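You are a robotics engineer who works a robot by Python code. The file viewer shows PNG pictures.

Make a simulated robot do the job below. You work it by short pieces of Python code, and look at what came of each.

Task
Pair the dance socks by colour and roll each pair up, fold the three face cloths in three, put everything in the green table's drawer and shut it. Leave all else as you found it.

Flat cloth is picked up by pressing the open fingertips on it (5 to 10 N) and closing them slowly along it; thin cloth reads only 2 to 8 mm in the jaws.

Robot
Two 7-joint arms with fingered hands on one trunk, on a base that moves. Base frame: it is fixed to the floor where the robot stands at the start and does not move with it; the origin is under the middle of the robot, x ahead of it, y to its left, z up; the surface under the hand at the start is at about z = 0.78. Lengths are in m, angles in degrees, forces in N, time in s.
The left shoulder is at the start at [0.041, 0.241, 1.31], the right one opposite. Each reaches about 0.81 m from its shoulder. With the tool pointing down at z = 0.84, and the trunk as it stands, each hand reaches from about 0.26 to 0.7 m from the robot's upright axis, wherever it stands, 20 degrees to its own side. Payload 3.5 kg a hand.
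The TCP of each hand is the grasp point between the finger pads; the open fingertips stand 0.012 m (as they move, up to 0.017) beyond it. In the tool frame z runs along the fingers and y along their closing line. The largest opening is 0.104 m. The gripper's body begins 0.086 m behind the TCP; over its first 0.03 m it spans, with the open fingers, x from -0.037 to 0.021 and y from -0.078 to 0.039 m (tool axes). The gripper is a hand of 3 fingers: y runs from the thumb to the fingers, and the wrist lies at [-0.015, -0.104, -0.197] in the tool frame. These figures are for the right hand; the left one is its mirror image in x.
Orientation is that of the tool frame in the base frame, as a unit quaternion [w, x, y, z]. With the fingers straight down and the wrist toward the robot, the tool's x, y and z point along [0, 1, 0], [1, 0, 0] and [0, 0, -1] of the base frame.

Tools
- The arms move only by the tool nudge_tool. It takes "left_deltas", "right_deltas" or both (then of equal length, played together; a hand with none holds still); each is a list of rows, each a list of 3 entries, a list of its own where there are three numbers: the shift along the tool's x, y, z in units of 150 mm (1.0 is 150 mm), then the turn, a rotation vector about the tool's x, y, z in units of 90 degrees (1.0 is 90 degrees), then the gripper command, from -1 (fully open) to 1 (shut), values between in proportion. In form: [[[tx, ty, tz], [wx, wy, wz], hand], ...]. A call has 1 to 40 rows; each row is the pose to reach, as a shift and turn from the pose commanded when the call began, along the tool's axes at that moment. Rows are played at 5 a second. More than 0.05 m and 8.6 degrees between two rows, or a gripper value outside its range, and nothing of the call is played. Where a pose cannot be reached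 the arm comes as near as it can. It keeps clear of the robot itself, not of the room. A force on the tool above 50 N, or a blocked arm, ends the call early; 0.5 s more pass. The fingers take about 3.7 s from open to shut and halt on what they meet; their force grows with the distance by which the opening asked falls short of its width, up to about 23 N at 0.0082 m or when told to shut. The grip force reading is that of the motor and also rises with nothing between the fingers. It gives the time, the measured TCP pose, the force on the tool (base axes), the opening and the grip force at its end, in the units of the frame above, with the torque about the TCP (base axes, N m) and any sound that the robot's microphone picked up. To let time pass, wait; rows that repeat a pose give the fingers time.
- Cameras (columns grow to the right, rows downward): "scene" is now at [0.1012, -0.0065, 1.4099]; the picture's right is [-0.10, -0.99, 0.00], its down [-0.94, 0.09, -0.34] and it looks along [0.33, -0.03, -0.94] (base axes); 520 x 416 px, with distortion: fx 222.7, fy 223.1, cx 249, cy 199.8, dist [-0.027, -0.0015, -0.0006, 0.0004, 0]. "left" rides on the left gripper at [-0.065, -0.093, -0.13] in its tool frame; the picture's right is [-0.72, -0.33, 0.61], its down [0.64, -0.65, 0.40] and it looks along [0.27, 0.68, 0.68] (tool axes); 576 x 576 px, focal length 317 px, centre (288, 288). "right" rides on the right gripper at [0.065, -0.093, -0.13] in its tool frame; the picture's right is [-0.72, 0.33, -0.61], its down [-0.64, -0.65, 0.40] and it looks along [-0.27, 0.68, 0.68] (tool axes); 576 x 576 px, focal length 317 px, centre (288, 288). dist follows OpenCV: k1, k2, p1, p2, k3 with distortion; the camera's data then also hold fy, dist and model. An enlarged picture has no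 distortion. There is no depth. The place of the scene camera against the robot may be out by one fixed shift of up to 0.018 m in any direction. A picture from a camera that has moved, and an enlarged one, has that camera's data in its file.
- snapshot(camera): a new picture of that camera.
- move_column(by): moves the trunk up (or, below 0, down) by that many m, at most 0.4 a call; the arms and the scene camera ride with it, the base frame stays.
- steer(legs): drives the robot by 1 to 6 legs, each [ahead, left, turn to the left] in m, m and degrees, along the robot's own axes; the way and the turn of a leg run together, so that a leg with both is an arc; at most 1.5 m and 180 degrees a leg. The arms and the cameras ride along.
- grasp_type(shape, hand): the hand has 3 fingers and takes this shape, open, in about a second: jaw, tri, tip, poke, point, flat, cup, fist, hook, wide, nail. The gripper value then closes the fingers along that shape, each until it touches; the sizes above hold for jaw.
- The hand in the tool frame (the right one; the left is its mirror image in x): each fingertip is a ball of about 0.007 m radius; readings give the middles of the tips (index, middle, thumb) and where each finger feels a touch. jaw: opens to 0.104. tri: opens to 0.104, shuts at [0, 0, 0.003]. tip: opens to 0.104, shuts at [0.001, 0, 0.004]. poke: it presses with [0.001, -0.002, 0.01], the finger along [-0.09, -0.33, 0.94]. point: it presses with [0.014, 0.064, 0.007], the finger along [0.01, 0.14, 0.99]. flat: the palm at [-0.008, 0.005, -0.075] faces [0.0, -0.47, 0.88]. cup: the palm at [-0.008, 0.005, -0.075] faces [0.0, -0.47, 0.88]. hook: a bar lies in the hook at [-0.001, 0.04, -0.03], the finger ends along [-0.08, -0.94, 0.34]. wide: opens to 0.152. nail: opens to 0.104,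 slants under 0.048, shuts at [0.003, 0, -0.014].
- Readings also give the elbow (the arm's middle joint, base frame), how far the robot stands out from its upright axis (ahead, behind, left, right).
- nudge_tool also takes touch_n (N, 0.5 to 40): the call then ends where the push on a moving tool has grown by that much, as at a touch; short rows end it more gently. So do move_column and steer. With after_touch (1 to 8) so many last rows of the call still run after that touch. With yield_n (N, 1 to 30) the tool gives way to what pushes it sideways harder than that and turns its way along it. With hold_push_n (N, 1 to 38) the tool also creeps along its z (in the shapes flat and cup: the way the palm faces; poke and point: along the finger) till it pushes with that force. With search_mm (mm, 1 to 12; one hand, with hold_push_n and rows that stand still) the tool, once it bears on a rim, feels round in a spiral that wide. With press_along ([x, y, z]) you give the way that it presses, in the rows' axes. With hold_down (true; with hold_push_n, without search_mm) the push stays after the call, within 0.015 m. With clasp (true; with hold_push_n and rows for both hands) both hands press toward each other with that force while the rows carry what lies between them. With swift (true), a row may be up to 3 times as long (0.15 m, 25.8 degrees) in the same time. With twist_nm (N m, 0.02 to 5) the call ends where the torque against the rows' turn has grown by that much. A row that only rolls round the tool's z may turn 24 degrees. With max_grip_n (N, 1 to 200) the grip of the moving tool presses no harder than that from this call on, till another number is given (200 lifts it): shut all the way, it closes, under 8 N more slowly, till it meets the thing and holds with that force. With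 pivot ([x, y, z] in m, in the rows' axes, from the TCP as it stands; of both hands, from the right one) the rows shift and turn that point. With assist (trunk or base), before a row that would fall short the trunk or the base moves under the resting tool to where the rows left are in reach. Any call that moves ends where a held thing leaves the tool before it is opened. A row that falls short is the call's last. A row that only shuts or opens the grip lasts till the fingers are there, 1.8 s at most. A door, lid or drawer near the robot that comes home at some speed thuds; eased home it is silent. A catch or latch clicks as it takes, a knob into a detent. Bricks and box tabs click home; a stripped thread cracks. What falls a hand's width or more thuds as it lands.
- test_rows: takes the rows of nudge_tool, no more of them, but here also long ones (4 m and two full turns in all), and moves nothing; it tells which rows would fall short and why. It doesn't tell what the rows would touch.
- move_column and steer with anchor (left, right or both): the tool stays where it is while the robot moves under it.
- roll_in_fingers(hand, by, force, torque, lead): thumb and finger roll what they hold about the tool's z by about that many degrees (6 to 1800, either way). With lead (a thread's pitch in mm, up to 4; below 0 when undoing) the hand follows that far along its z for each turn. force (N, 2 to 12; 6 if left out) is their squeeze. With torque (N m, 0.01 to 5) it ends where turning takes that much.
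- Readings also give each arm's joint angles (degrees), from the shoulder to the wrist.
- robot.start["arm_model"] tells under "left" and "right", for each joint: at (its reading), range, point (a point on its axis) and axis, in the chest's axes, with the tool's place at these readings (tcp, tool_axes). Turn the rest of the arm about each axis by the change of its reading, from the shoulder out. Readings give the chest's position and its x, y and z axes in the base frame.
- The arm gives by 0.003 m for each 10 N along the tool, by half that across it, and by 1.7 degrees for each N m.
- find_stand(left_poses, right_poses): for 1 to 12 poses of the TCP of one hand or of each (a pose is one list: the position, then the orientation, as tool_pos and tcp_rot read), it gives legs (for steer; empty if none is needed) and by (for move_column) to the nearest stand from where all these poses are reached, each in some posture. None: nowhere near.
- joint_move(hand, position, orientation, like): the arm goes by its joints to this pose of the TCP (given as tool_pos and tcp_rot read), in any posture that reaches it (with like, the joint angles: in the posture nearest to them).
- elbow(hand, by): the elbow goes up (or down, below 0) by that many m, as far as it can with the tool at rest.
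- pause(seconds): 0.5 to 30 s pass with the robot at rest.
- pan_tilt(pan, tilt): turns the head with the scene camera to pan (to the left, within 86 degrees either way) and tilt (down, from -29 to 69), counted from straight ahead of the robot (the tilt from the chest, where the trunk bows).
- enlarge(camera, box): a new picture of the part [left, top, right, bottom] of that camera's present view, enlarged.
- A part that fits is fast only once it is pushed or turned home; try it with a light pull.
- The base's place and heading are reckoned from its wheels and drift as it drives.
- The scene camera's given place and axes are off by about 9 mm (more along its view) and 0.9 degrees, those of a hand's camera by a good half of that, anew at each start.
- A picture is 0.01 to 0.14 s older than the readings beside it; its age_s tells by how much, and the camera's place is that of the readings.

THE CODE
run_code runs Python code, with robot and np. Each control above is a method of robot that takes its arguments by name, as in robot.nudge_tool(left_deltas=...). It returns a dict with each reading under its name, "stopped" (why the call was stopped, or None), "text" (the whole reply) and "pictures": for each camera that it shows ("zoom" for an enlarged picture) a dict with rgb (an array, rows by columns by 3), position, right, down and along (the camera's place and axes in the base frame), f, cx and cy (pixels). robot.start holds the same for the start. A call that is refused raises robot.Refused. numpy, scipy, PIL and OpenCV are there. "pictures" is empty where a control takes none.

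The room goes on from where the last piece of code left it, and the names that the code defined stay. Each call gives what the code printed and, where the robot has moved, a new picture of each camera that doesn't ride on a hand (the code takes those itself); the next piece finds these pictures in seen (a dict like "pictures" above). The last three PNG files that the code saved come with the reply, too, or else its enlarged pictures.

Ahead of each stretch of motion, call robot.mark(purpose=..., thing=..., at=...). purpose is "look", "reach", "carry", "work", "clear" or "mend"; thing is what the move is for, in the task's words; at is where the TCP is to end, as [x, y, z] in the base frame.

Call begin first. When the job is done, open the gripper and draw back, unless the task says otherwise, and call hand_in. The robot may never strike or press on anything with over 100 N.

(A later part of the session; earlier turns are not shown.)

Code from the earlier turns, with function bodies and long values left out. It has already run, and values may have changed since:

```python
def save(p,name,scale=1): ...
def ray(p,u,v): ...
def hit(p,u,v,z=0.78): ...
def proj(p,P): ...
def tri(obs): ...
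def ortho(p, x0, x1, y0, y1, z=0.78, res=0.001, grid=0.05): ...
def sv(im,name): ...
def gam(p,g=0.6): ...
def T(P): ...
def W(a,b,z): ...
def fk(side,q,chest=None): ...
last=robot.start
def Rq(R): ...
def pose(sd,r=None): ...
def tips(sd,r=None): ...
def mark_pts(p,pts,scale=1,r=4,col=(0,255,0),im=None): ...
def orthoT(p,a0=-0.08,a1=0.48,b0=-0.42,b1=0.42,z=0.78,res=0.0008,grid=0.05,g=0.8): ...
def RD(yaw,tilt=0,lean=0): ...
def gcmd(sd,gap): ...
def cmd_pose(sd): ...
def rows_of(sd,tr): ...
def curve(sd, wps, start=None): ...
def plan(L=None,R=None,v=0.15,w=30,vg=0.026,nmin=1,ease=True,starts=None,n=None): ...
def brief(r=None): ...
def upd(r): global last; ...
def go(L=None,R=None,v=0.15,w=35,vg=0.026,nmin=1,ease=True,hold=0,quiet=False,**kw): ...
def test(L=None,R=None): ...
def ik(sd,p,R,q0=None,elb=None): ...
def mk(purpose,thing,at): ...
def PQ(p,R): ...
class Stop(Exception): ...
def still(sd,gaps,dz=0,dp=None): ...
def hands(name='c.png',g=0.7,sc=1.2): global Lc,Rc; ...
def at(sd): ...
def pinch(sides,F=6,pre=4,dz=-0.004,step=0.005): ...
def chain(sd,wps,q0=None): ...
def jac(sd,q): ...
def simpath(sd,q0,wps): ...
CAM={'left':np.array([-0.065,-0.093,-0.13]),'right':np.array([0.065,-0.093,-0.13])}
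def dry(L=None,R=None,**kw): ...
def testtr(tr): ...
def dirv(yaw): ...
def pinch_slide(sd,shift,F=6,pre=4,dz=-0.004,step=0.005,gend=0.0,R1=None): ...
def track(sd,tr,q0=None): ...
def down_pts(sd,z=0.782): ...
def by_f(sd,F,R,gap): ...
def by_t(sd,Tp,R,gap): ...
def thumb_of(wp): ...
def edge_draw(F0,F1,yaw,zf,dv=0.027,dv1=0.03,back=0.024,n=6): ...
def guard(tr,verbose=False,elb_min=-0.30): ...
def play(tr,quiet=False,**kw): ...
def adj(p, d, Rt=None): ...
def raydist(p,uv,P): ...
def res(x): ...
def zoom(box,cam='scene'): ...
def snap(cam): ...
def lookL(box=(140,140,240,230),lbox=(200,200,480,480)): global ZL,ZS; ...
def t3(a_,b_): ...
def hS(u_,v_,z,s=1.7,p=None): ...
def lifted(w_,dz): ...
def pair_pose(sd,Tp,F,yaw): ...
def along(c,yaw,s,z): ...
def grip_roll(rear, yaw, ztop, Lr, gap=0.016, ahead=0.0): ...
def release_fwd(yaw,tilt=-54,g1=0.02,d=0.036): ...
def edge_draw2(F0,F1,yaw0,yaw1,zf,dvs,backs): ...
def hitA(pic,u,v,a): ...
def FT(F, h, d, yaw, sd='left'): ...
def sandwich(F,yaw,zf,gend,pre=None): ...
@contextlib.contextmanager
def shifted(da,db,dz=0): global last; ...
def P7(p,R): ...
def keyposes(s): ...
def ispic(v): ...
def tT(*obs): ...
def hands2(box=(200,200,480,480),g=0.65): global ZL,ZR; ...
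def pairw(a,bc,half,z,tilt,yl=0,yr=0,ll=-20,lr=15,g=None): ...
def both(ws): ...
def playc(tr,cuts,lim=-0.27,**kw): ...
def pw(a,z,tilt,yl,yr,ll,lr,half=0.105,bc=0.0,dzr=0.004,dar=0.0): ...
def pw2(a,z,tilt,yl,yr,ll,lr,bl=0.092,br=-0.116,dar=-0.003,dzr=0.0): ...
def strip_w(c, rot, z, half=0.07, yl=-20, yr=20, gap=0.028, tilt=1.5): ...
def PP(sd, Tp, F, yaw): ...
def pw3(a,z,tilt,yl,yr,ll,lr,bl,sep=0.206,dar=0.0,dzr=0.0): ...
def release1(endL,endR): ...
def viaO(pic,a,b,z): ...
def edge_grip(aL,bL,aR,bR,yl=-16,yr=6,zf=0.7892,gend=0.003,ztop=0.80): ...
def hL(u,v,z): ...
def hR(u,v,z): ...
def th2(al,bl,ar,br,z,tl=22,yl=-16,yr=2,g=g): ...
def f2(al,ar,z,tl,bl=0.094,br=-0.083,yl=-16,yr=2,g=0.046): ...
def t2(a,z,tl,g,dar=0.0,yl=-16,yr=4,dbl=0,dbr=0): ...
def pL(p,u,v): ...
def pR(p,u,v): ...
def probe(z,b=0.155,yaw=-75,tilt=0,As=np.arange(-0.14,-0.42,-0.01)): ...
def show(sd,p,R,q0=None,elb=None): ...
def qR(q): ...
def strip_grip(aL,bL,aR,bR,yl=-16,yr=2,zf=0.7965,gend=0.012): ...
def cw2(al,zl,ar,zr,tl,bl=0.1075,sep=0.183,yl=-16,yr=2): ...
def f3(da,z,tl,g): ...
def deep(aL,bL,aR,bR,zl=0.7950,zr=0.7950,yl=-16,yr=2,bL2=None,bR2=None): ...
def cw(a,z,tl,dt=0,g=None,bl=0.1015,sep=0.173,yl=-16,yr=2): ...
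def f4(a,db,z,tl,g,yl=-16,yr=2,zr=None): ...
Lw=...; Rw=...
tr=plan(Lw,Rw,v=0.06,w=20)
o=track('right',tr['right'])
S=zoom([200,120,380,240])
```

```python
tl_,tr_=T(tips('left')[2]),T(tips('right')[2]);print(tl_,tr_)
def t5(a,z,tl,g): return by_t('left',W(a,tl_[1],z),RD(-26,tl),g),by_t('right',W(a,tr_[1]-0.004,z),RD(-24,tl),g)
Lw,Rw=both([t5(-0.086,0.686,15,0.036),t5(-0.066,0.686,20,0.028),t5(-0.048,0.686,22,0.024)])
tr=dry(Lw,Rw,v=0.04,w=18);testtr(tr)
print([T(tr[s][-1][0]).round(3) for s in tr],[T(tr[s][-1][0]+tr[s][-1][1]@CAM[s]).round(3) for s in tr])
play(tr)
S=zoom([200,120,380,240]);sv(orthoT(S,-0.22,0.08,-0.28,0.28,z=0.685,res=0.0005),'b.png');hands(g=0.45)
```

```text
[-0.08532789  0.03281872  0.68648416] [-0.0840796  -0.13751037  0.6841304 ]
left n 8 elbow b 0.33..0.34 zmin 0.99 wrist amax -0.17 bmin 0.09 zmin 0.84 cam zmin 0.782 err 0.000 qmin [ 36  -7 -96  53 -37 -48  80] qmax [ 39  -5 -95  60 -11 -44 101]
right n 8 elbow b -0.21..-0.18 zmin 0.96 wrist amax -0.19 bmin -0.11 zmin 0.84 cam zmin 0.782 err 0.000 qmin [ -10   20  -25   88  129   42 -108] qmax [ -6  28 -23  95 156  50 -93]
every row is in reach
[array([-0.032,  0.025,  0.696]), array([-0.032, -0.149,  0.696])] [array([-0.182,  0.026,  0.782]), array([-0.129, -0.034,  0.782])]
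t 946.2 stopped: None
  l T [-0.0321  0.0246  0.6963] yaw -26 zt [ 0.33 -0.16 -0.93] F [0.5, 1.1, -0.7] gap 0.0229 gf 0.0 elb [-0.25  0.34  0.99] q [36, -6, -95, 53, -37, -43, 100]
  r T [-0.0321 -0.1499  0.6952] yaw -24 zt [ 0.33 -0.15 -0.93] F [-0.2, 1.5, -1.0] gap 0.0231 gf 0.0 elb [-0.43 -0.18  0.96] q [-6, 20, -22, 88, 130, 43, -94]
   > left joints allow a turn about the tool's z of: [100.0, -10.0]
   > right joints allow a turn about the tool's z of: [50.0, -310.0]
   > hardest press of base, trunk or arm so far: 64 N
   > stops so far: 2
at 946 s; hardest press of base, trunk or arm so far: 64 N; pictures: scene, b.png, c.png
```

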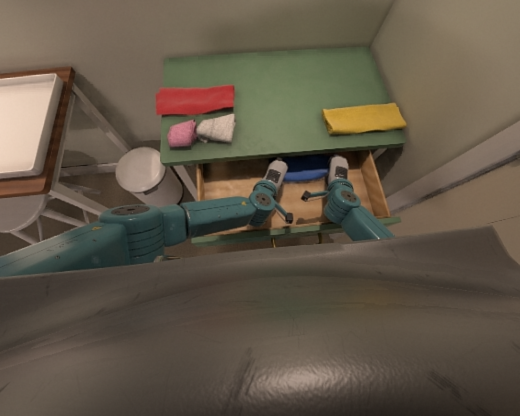

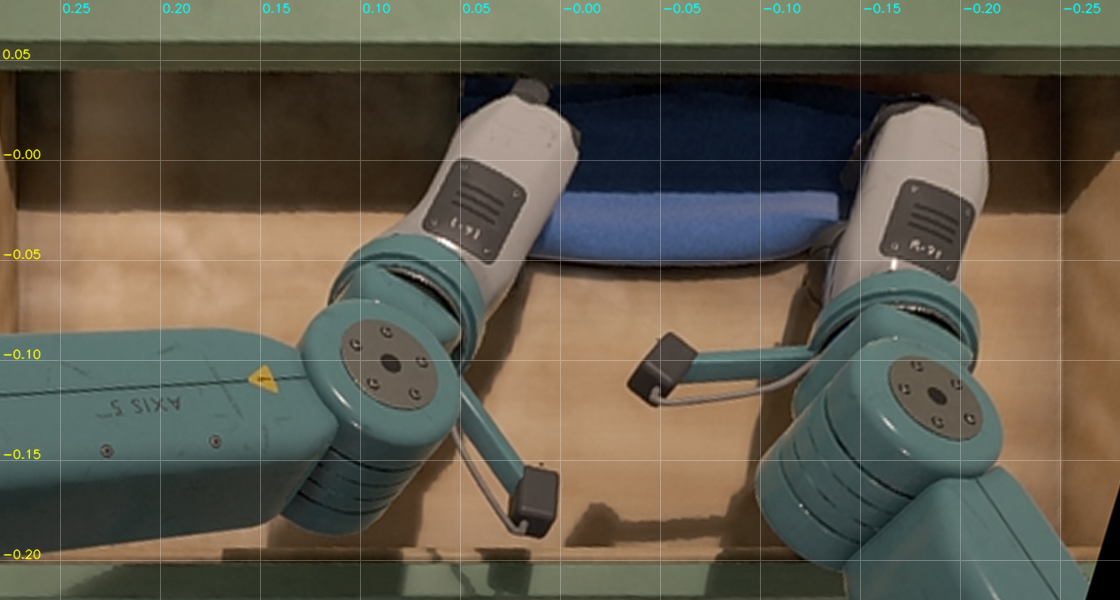

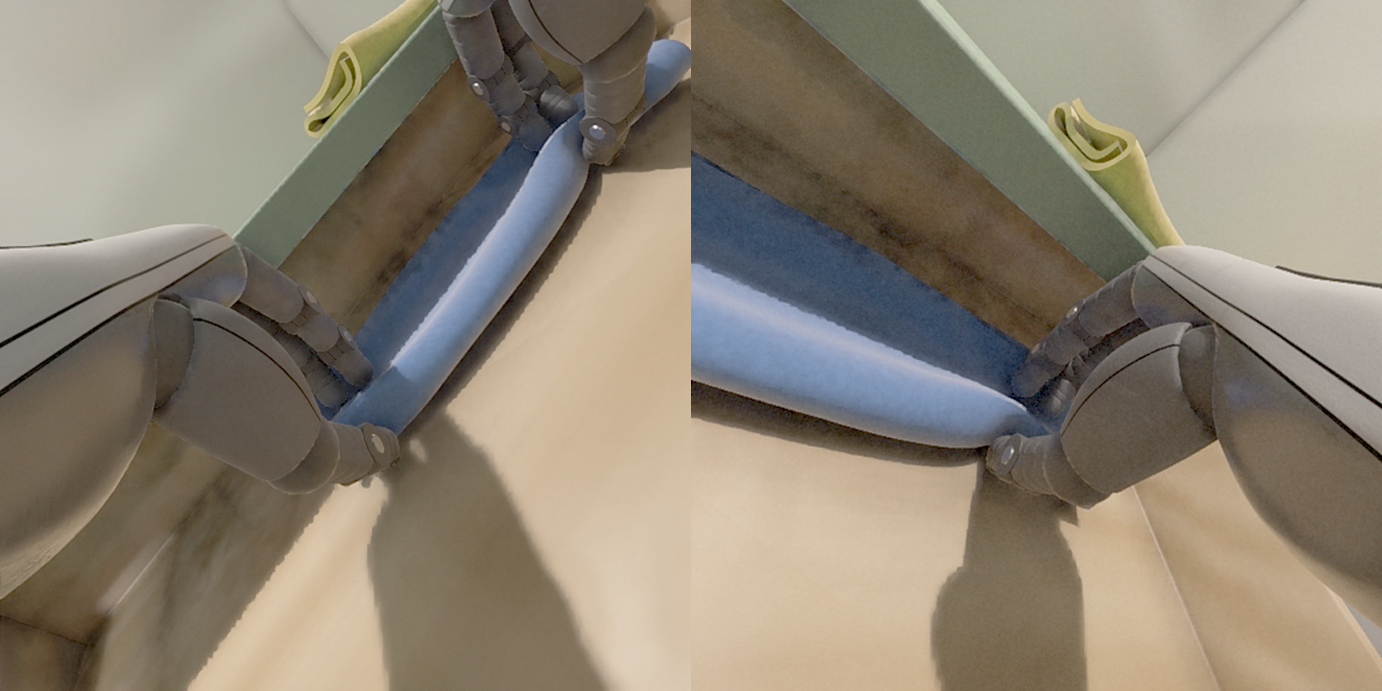

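```python
Lw=[(W(-0.036,0.025,0.707),RD(-26,22),0.028),(W(-0.050,0.028,0.724),RD(-26,22),0.032),(W(-0.066,0.05,0.78),RD(-22,22),0.04),(W(-0.045,0.13,0.85),RD(-14,22),0.055),(W(0.0,0.19,0.87),RD(-10,22),0.065)]
Rw=[(W(-0.036,-0.150,0.707),RD(-24,22),0.028),(W(-0.050,-0.148,0.724),RD(-24,22),0.03),(W(-0.064,-0.145,0.78),RD(-22,22),0.03),(W(-0.05,-0.14,0.85),RD(-20,22),0.03),(W(-0.02,-0.14,0.88),RD(-18,22),0.03)]
tr=dry(Lw,Rw,v=[0.04,0.06,0.1,0.13,0.13],w=20);testtr(tr)
o=track('right',tr['right']);print([(x[0].round().astype(int).tolist(),x[1][1].round(2)) for x in o][::3])
qa=o[-1][0];qb=show('right',W(0.098,-0.185,0.86),RD(-12,3),q0=[31,17,-1,68,8,-56,12],elb=-0.17)
for s in np.linspace(0,1,9):
    p,R,pts=fk('right',qa+(qb-qa)*s);print(round(s,2),T(p).round(2),'cam',T(p+R@CAM['right']).round(2),'elb',T(pts[3]).round(2))
```

```text
left n 15 elbow b 0.34..0.51 zmin 0.99 wrist amax -0.17 bmin 0.11 zmin 0.84 cam zmin 0.785 err 0.000 qmin [ 36  -6 -95  54 -37 -78  79] qmax [ 43  27 -82 113 -16 -44  99]
right n 15 elbow b -0.25..-0.18 zmin 0.96 wrist amax -0.19 bmin -0.10 zmin 0.84 cam zmin 0.785 err 0.000 qmin [ -16   20  -22   89  130   43 -120] qmax [ -6  35 -19 128 159  66 -94]
every row is in reach
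[([-6, 20, -22, 89, 130, 43, -94], np.float64(-0.18)), ([-11, 23, -22, 98, 132, 46, -97], np.float64(-0.19)), ([-16, 28, -21, 112, 139, 52, -105], np.float64(-0.22)), ([-15, 32, -20, 123, 148, 60, -112], np.float64(-0.24)), ([-10, 34, -19, 128, 155, 65, -118], np.float64(-0.25))]
r [ 0.098 -0.185  0.86 ] q [22, 16, 1, 94, 8, -71, 12] err 0.000 0.0 elb [-0.29 -0.17  0.98] wr [-0.02 -0.18  1.05]
0.0 [-0.02 -0.14  0.88] cam [-0.13 -0.04  0.97] elb [-0.42 -0.25  1.  ]
0.12 [ 0.05 -0.14  0.96] cam [-0.09 -0.04  1.  ] elb [-0.41 -0.24  0.99]
0.25 [ 0.09 -0.12  1.03] cam [-0.07 -0.04  1.02] elb [-0.39 -0.23  0.99]
0.38 [ 0.1  -0.08  1.07] cam [-0.06 -0.04  1.03] elb [-0.37 -0.22  0.98]
0.5 [ 0.11 -0.05  1.06] cam [-0.06 -0.04  1.02] elb [-0.36 -0.21  0.98]
0.62 [ 0.12 -0.04  1.01] cam [-0.05 -0.05  1.01] elb [-0.34 -0.2   0.98]
0.75 [ 0.13 -0.07  0.95] cam [-0.04 -0.07  1.  ] elb [-0.32 -0.19  0.98]
0.88 [ 0.12 -0.12  0.9 ] cam [-0.02 -0.08  0.99] elb [-0.31 -0.18  0.98]
1.0 [ 0.1  -0.19  0.86] cam [ 0.01 -0.1   0.98] elb [-0.29 -0.17  0.98]
at 946 s; hardest press of base, trunk or arm so far: 64 N; pictures: scene
```

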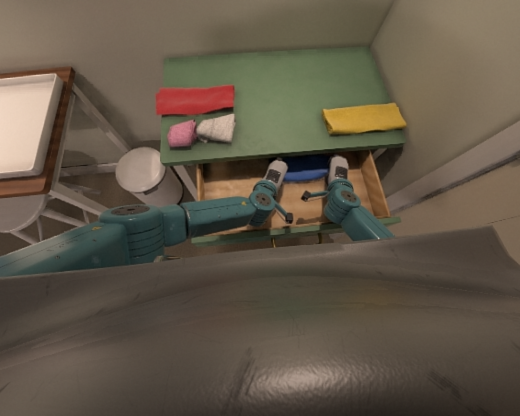

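```python
Rw[3]=(W(-0.058,-0.142,0.82),RD(-21,22),0.03);Rw[4]=(W(-0.05,-0.14,0.835),RD(-20,22),0.03)
tr=dry(Lw,Rw,v=[0.04,0.06,0.1,0.13,0.13],w=20)
mk('clear','blue face cloth',Rw[-1][0])
playc(tr,[8],lim=-0.27)
qa=np.array(last['right_joint angles'])
for s in np.linspace(0,1,7):
    p,R,pts=fk('right',qa+(qb-qa)*s);print(round(s,2),T(p).round(2),'elb',T(pts[3]).round(2))
S=zoom([150,70,430,250]);save(gam(S,0.6),'b.png',2);hands(g=0.6)
```

```text
left n 15 elbow b 0.34..0.51 zmin 0.99 wrist amax -0.17 bmin 0.11 zmin 0.84 cam zmin 0.785 err 0.000 qmin [ 36  -6 -95  54 -37 -78  79] qmax [ 43  27 -82 113 -16 -44  99]
right n 15 elbow b -0.24..-0.18 zmin 0.96 wrist amax -0.19 bmin -0.10 zmin 0.84 cam zmin 0.785 err 0.000 qmin [ -16   20  -22   89  130   43 -113] qmax [ -6  32 -20 123 149  60 -94]
elbow -0.221 [-16, 29, -20, 115, 141, 54, -107]
elbow -0.239 [-14, 32, -20, 123, 150, 60, -114]
t 950.2 stopped: None
  l T [-3.000e-04  1.895e-01  8.704e-01] yaw -10 zt [ 0.37 -0.07 -0.93] F [0.6, 0.5, -0.7] gap 0.0651 gf 0.1 elb [-0.23  0.51  1.03] q [42, 27, -81, 113, -17, -75, 79]
  r T [-0.0501 -0.1404  0.8351] yaw -20 zt [ 0.35 -0.13 -0.93] F [-0.2, 1.2, -1.2] gap 0.0298 gf 0.1 elb [-0.46 -0.24  1.  ] q [-14, 32, -20, 123, 150, 60, -114]
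   > left joints allow a turn about the tool's z of: [100.0, -80.0]
   > right joints allow a turn about the tool's z of: [60.0, -50.0]
   > hardest press of base, trunk or arm so far: 64 N
   > stops so far: 2
0.0 [-0.05 -0.14  0.83] elb [-0.46 -0.24  0.99]
0.17 [ 0.04 -0.13  0.94] elb [-0.43 -0.23  0.98]
0.33 [ 0.08 -0.08  1.  ] elb [-0.4  -0.22  0.98]
0.5 [ 0.1  -0.04  1.  ] elb [-0.37 -0.21  0.97]
0.67 [ 0.11 -0.04  0.95] elb [-0.35 -0.19  0.97]
0.83 [ 0.12 -0.1   0.89] elb [-0.32 -0.18  0.97]
1.0 [ 0.1  -0.19  0.86] elb [-0.29 -0.17  0.98]
at 950 s; hardest press of base, trunk or arm so far: 64 N; pictures: scene, b.png, c.png
```

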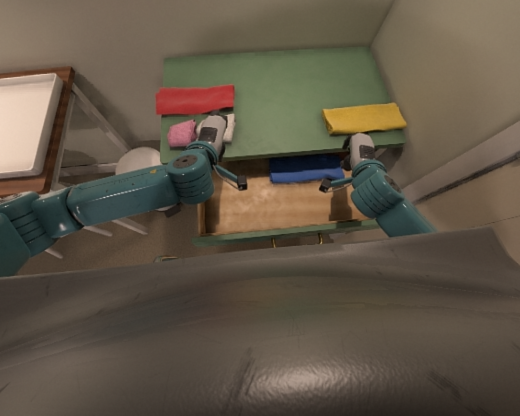

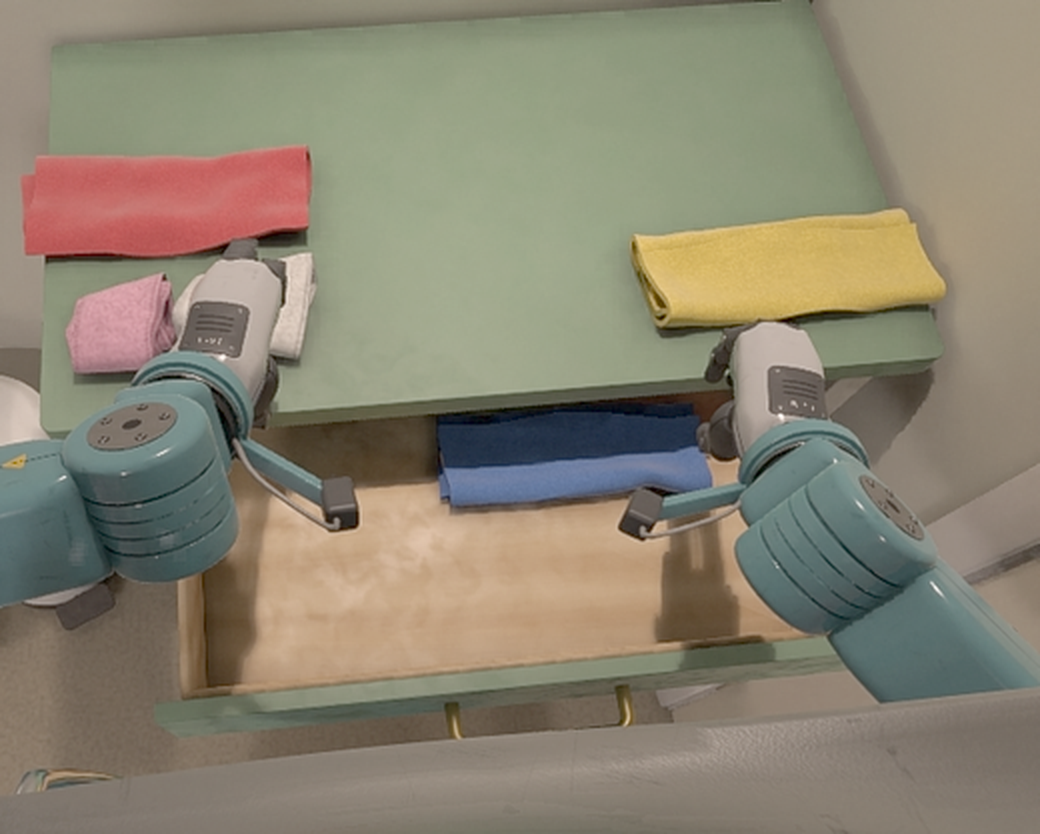

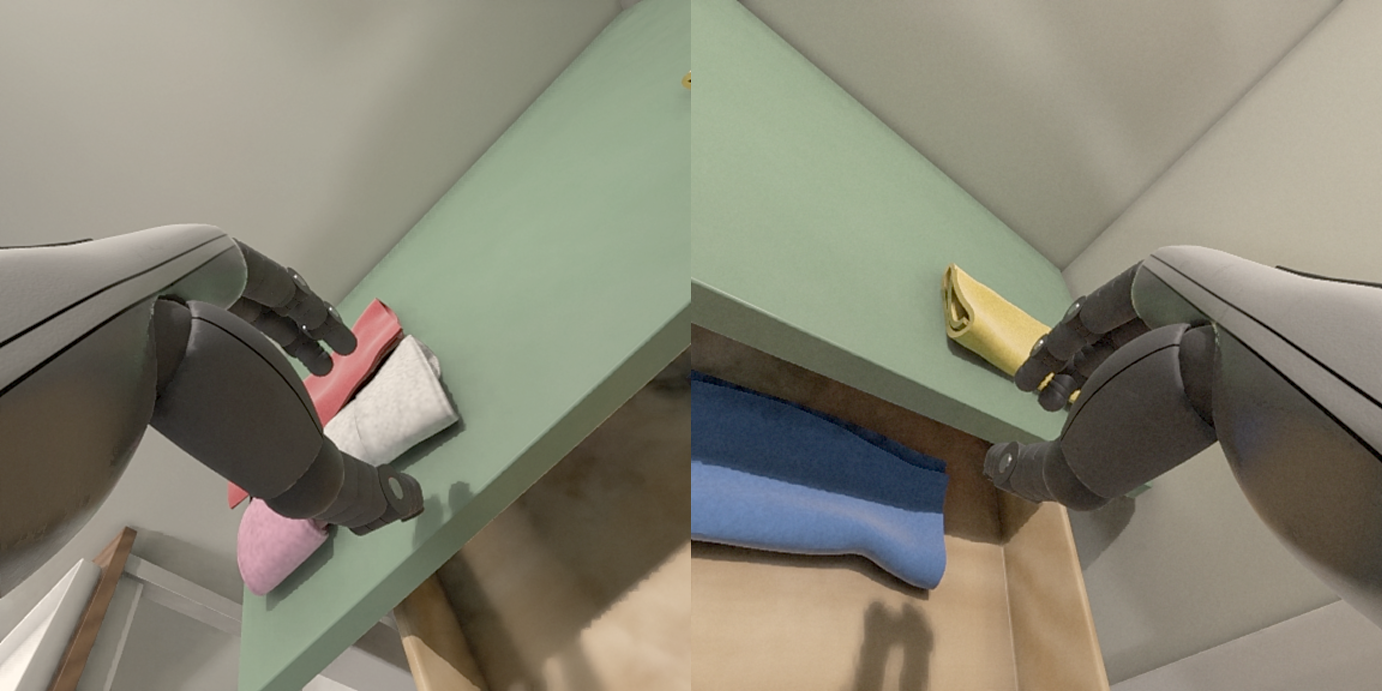

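```python
brief()
Z=zoom([150,60,430,260]); save(Z,'a.png') if 'save' in globals() else None
hands()
```

```text
t 950.2 stopped: None
  l T [-3.000e-04  1.895e-01  8.704e-01] yaw -10 zt [ 0.37 -0.07 -0.93] F [0.6, 0.5, -0.7] gap 0.0651 gf 0.1 elb [-0.23  0.51  1.03] q [42, 27, -81, 113, -17, -75, 79]
  r T [-0.0501 -0.1404  0.8351] yaw -20 zt [ 0.35 -0.13 -0.93] F [-0.2, 1.2, -1.2] gap 0.0298 gf 0.1 elb [-0.46 -0.24  1.  ] q [-14, 32, -20, 123, 150, 60, -114]
   > left joints allow a turn about the tool's z of: [100.0, -80.0]
   > right joints allow a turn about the tool's z of: [60.0, -50.0]
   > hardest press of base, trunk or arm so far: 64 N
   > stops so far: 2
at 950 s; hardest press of base, trunk or arm so far: 64 N; pictures: a.png, c.png
```

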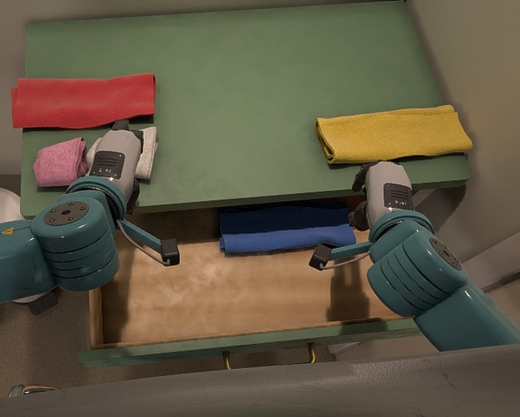

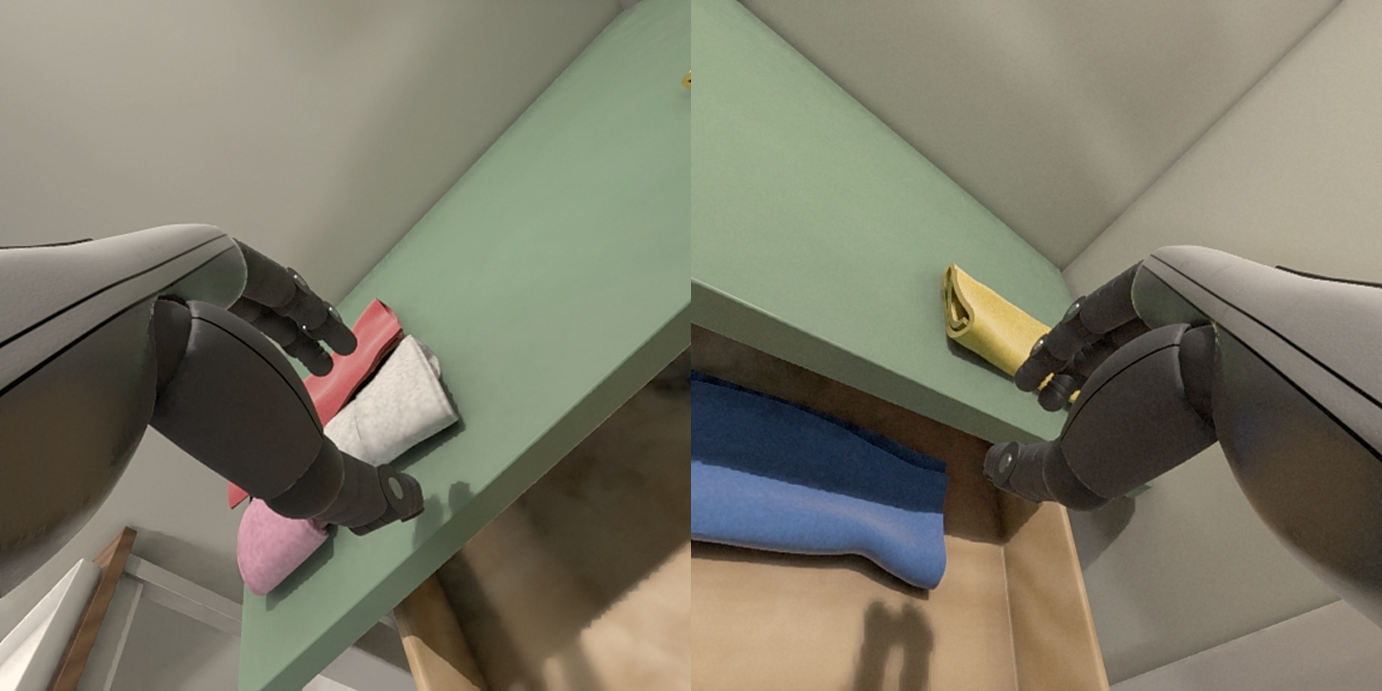

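```python
ZS=zoom([150,110,260,198]); save(gam(ZS,0.8),'a.png',2)
Z1=zoom([170,230,440,500],'left'); save(gam(Z1,0.7),'b.png',1.6)
sv(orthoT(ZS,-0.02,0.30,0.08,0.42,z=0.80,res=0.0004),'c.png')
print(tips('left')); print([T(t).round(3) for t in tips('left')])
```

```text
[[0.34998793 0.10600834 0.88145402]
 [0.35379204 0.12208554 0.88103902]
 [0.28021053 0.13747902 0.85234526]]
[array([0.037, 0.177, 0.881]), array([0.038, 0.194, 0.881]), array([-0.037,  0.196,  0.852])]
at 950 s; hardest press of base, trunk or arm so far: 64 N; pictures: a.png, b.png, c.png
```

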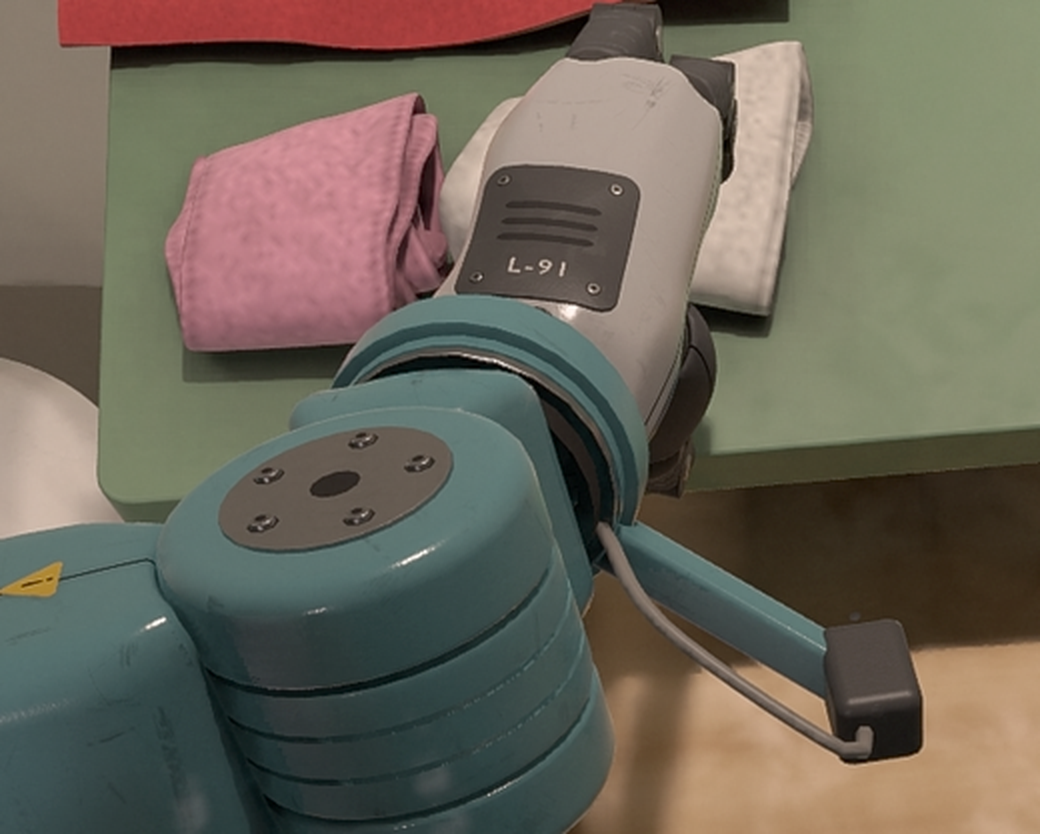

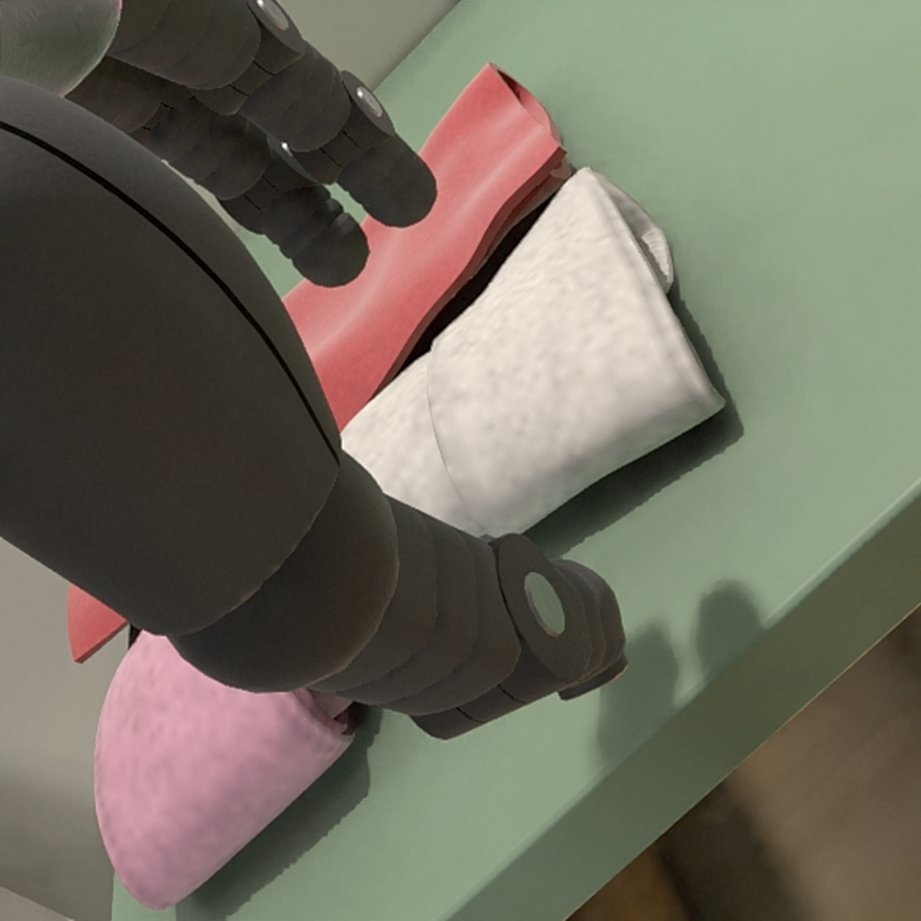

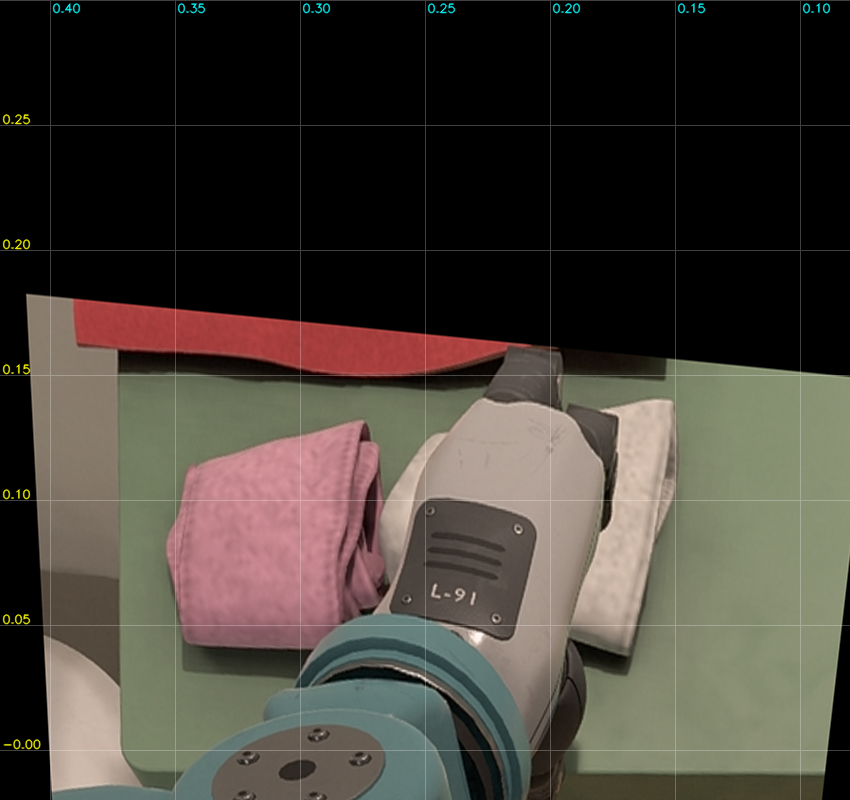

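```python
import linecache
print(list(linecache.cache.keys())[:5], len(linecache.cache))
keys=[k for k in linecache.cache if k.startswith('code')]
keys.sort(key=lambda k:int(k[4:]) if k[4:].isdigit() else -1)
hits=[k for k in keys if len(linecache.cache[k])>2 and ('grip_roll(' in ''.join(linecache.cache[k][2]) or 'sandwich(' in ''.join(linecache.cache[k][2]))]
print(hits,keys[-1])
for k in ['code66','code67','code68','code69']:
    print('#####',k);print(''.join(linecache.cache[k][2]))
```

```text
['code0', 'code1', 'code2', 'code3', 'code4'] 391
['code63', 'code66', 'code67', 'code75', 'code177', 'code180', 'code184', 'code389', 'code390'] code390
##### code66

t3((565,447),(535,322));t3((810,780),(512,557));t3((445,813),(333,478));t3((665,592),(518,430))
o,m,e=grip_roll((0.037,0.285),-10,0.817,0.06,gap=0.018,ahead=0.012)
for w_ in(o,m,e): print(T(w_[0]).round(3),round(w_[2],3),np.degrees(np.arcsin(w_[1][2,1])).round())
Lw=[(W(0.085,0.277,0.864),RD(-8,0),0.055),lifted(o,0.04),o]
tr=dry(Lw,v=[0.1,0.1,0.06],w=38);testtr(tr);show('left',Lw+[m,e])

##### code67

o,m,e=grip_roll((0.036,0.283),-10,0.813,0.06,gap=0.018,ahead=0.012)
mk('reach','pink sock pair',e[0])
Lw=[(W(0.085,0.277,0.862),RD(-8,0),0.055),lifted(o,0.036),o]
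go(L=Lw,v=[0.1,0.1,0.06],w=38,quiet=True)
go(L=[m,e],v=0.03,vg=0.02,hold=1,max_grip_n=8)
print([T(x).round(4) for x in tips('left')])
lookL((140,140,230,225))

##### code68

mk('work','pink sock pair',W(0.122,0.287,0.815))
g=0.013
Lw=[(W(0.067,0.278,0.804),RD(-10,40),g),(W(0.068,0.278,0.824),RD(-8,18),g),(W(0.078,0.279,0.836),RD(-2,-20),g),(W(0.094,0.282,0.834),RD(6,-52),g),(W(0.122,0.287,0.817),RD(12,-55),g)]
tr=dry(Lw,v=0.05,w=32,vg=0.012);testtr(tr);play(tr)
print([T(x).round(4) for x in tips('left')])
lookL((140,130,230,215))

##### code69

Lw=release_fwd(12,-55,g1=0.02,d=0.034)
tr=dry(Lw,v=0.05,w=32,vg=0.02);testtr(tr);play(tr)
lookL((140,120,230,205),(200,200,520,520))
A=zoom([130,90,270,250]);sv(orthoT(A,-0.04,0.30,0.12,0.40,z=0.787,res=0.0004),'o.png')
at 950 s; hardest press of base, trunk or arm so far: 64 N; pictures: none, as the robot has not moved
```

```python
tT((ZS,768/2,312/2),(Z1,722/1.6,403/1.6))
tT((ZS,803/2,42/2),(Z1,588/1.6,168/1.6))
tT((ZS,790/2,185/2),(Z1,670/1.6,292/1.6))
for z in (0.795,0.805,0.815):
    print(z,[T(hit(Z1,u/1.6,v/1.6,z)).round(3).tolist() for u,v in [(722,403),(620,465),(520,533),(432,350),(480,300),(345,432)]])
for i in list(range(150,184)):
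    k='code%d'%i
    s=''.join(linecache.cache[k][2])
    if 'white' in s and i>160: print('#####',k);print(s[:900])
```

```text
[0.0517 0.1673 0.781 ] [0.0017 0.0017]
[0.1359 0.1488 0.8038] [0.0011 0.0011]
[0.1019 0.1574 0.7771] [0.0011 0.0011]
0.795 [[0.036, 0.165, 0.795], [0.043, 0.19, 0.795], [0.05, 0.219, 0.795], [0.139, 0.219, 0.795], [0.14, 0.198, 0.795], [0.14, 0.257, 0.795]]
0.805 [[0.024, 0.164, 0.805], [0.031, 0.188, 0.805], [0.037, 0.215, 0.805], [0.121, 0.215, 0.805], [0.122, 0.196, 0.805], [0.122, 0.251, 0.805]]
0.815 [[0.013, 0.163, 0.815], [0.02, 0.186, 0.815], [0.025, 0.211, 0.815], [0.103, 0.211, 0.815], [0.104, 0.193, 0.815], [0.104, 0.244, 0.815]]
at 950 s; hardest press of base, trunk or arm so far: 64 N; pictures: none, as the robot has not moved
```

```python
Y=-8
wl=[FT(W(0.078,0.199,0.852),0.066,0.008,Y),FT(W(0.090,0.202,0.826),0.066,0.002,Y)]
tr=dry(wl,None,v=0.09,w=35);testtr(tr)
mk('reach','white sock roll',FT(W(0.090,0.202,0.802),0.066,0.0,Y)[0])
play(tr,quiet=True)
go(L=[FT(W(0.090,0.202,0.792),0.066,-0.001,Y)],v=0.02,w=10,touch_n=4,ease=False)
print([T(t).round(4) for t in tips('left')])
Z1=zoom([170,200,470,500],'left'); save(gam(Z1,0.7),'b.png',1.5)
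ZS=zoom([150,110,260,198]); save(gam(ZS,0.8),'a.png',1.6)
```

```text
left n 6 elbow b 0.48..0.51 zmin 1.03 wrist amax -0.05 bmin 0.23 zmin 1.02 cam zmin 0.956 err 0.000 qmin [ 44  21 -80  91 -12 -74  65] qmax [ 52  27 -75 112  15 -68  77]
every row is in reach
t 954.0 stopped: stopped in row 8 (left hand): the force on the tool changed by as much as was asked; the commanded pose now lies on the row's line, as far along as the tool got
  l T [0.0581 0.2042 0.808 ] yaw -8 zt [ 0.  0. -1.] F [0.6, 0.7, 3.4] gap 0.051 gf 0.1 elb [-0.19  0.47  1.05] q [51, 19, -75, 87, 15, -66, 64]
  r T [-0.0503 -0.1403  0.8349] yaw -20 zt [ 0.35 -0.13 -0.93] F [-0.3, 1.2, -1.2] gap 0.0298 gf 0.0 elb [-0.46 -0.24  1.  ] q [-14, 32, -20, 123, 150, 60, -114]
   > left joints allow a turn about the tool's z of: [100.0, -90.0]
   > hardest press of base, trunk or arm so far: 64 N
   > stops so far: 2
   > stopped in row 8 (left hand): the force on the tool changed by as much as was asked; the commanded pose now lies on the row's line, as far along as the tool got
[array([0.0884, 0.1934, 0.8047]), array([0.0911, 0.2111, 0.8042]), array([0.0254, 0.2092, 0.8052])]
at 954 s; hardest press of base, trunk or arm so far: 64 N; pictures: scene, b.png, a.png
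```

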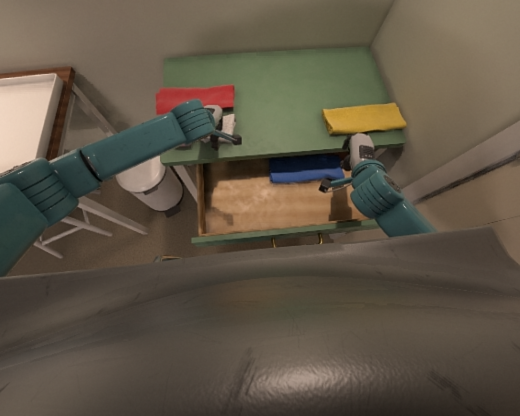

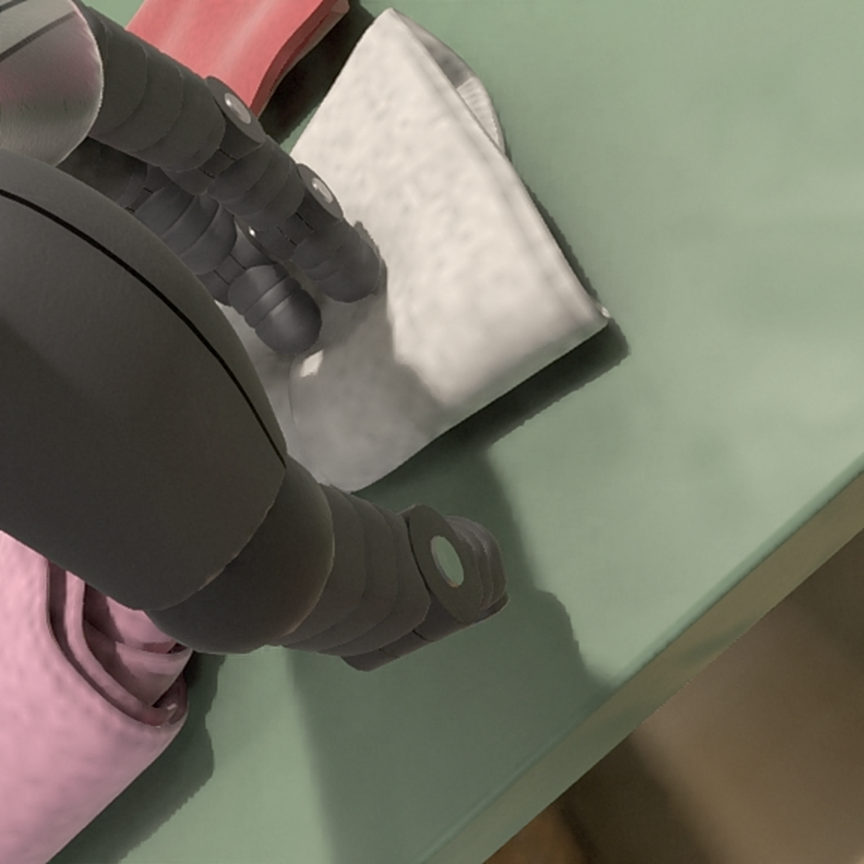

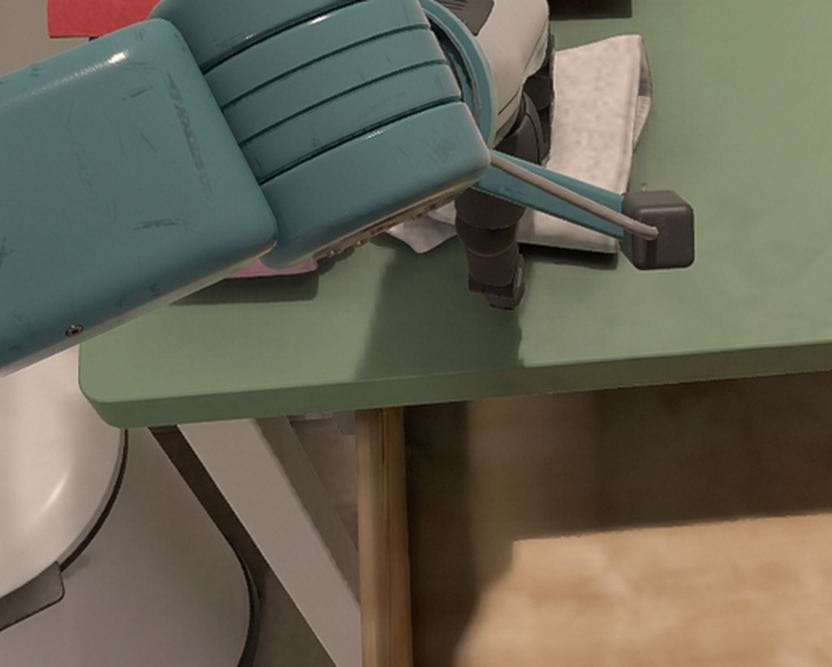

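```python
zf=0.8034
wl=[FT(W(0.070,0.187,zf),0.066,0.002,Y),FT(W(0.048,0.170,zf),0.068,0.010,Y),FT(W(0.026,0.155,zf),0.072,0.030,Y),FT(W(0.007,0.146,zf),0.064,0.050,Y)]
tr=dry(wl,None,v=0.06,w=25);testtr(tr)
mk('carry','white sock roll',wl[-1][0])
play(tr)
print([T(t).round(4) for t in tips('left')])
Z1=zoom([170,200,470,500],'left'); save(gam(Z1,0.7),'b.png',1.5)
ZS=zoom([180,130,290,218]); save(gam(ZS,0.8),'a.png',1.6)
```

```text
left n 12 elbow b 0.45..0.47 zmin 0.98 wrist amax -0.05 bmin 0.19 zmin 0.87 cam zmin 0.827 err 0.000 qmin [ 31  15 -91  86 -53 -71  65] qmax [ 50  19 -76  96  14 -66 103]
every row is in reach
t 957.3 stopped: None
  l T [-0.0278  0.1495  0.7825] yaw -8 zt [ 0.6  -0.08 -0.79] F [1.2, 1.1, 1.8] gap 0.0689 gf 0.0 elb [-0.28  0.45  0.98] q [30, 15, -90, 87, -54, -70, 102]
  r T [-0.0501 -0.1402  0.8349] yaw -20 zt [ 0.35 -0.13 -0.93] F [-0.3, 0.8, -1.1] gap 0.0298 gf 0.1 elb [-0.46 -0.24  1.  ] q [-14, 32, -20, 123, 150, 60, -114]
   > left joints allow a turn about the tool's z of: [120.0, -60.0]
   > hardest press of base, trunk or arm so far: 64 N
   > stops so far: 2
[array([0.0057, 0.1388, 0.8051]), array([0.0084, 0.1554, 0.8031]), array([-0.0583,  0.1541,  0.7549])]
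at 958 s; hardest press of base, trunk or arm so far: 64 N; pictures: scene, b.png, a.png
```

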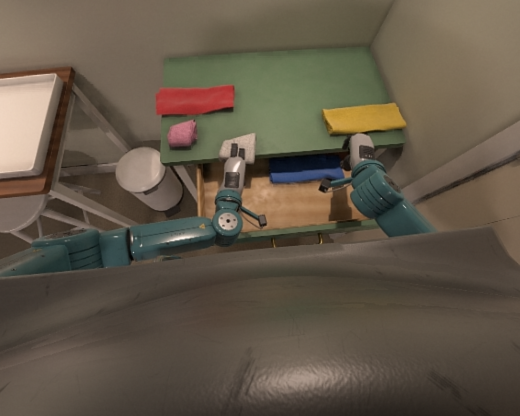

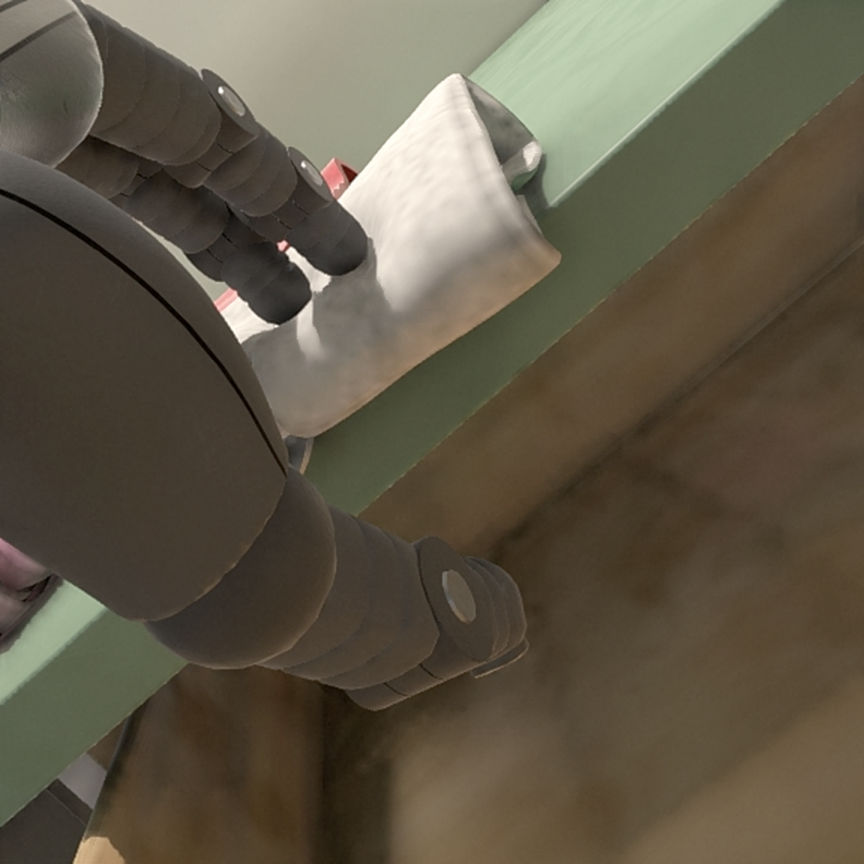

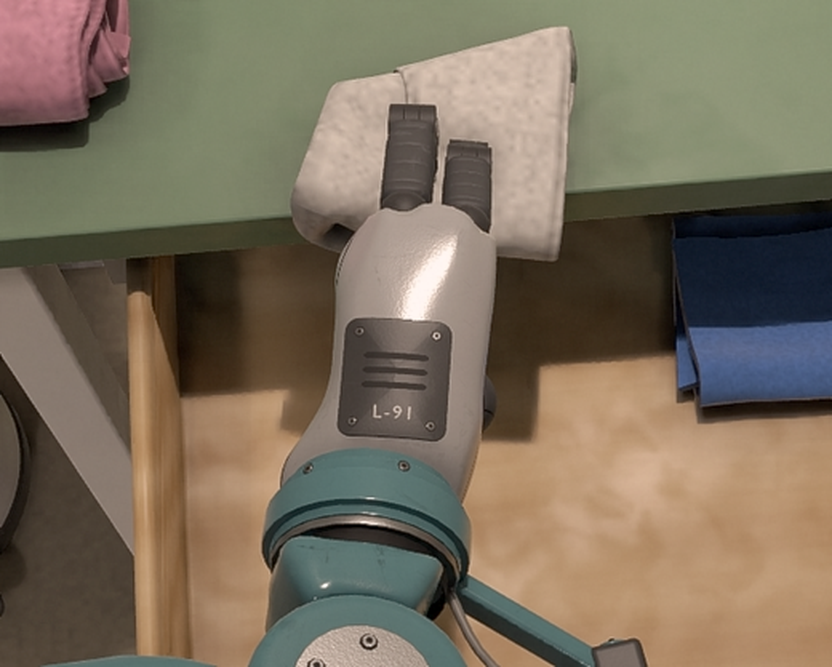

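```python
b_=0.146
wl=[FT(W(0.004,b_,zf),0.042,0.046,Y),FT(W(0.002,b_,zf),0.029,0.035,Y)]
p,R,g=by_f('left',W(-0.001,b_,zf+0.002),RD(Y,47),0.018);wl.append((p,R,0.0))
tr=dry(wl,None,v=0.06,w=25);tr['left']+=[tr['left'][-1]]*2;testtr(tr)
mk('reach','white sock roll',wl[-1][0])
play(tr,max_grip_n=8)
print([T(t).round(4) for t in tips('left')])
Z1=zoom([170,200,470,500],'left'); save(gam(Z1,0.7),'b.png',1.5)
ZS=zoom([180,130,290,218]); save(gam(ZS,0.8),'a.png',1.6)
```

```text
left n 14 elbow b 0.43..0.45 zmin 0.97 wrist amax -0.23 bmin 0.19 zmin 0.83 cam zmin 0.800 err 0.000 qmin [ 29  12 -93  76 -68 -74 103] qmax [ 30  15 -90  86 -55 -71 115]
every row is in reach
t 961.4 stopped: None
  l T [-0.0151  0.1449  0.7971] yaw -8 zt [ 0.73 -0.11 -0.68] F [1.2, 0.7, 3.4] gap 0.0 gf 7.9 elb [-0.27  0.44  0.98] q [30, 13, -92, 81, -64, -73, 110]
  r T [-0.0502 -0.1403  0.835 ] yaw -20 zt [ 0.35 -0.13 -0.93] F [-0.1, 0.8, -1.2] gap 0.0298 gf 0.1 elb [-0.46 -0.24  1.  ] q [-14, 32, -20, 123, 150, 60, -114]
   > left_mean force: [1.06, 1.24, 2.89]
   > right_mean force: [-0.24, 1.08, -1.12]
   > left joints allow a turn about the tool's z of: [130.0, -60.0]
   > hardest press of base, trunk or arm so far: 64 N
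   > stops so far: 2
[array([-0.0091,  0.1365,  0.7972]), array([-0.0032,  0.1543,  0.8006]), array([-0.0203,  0.1454,  0.7854])]
at 962 s; hardest press of base, trunk or arm so far: 64 N; pictures: scene, b.png, a.png
```

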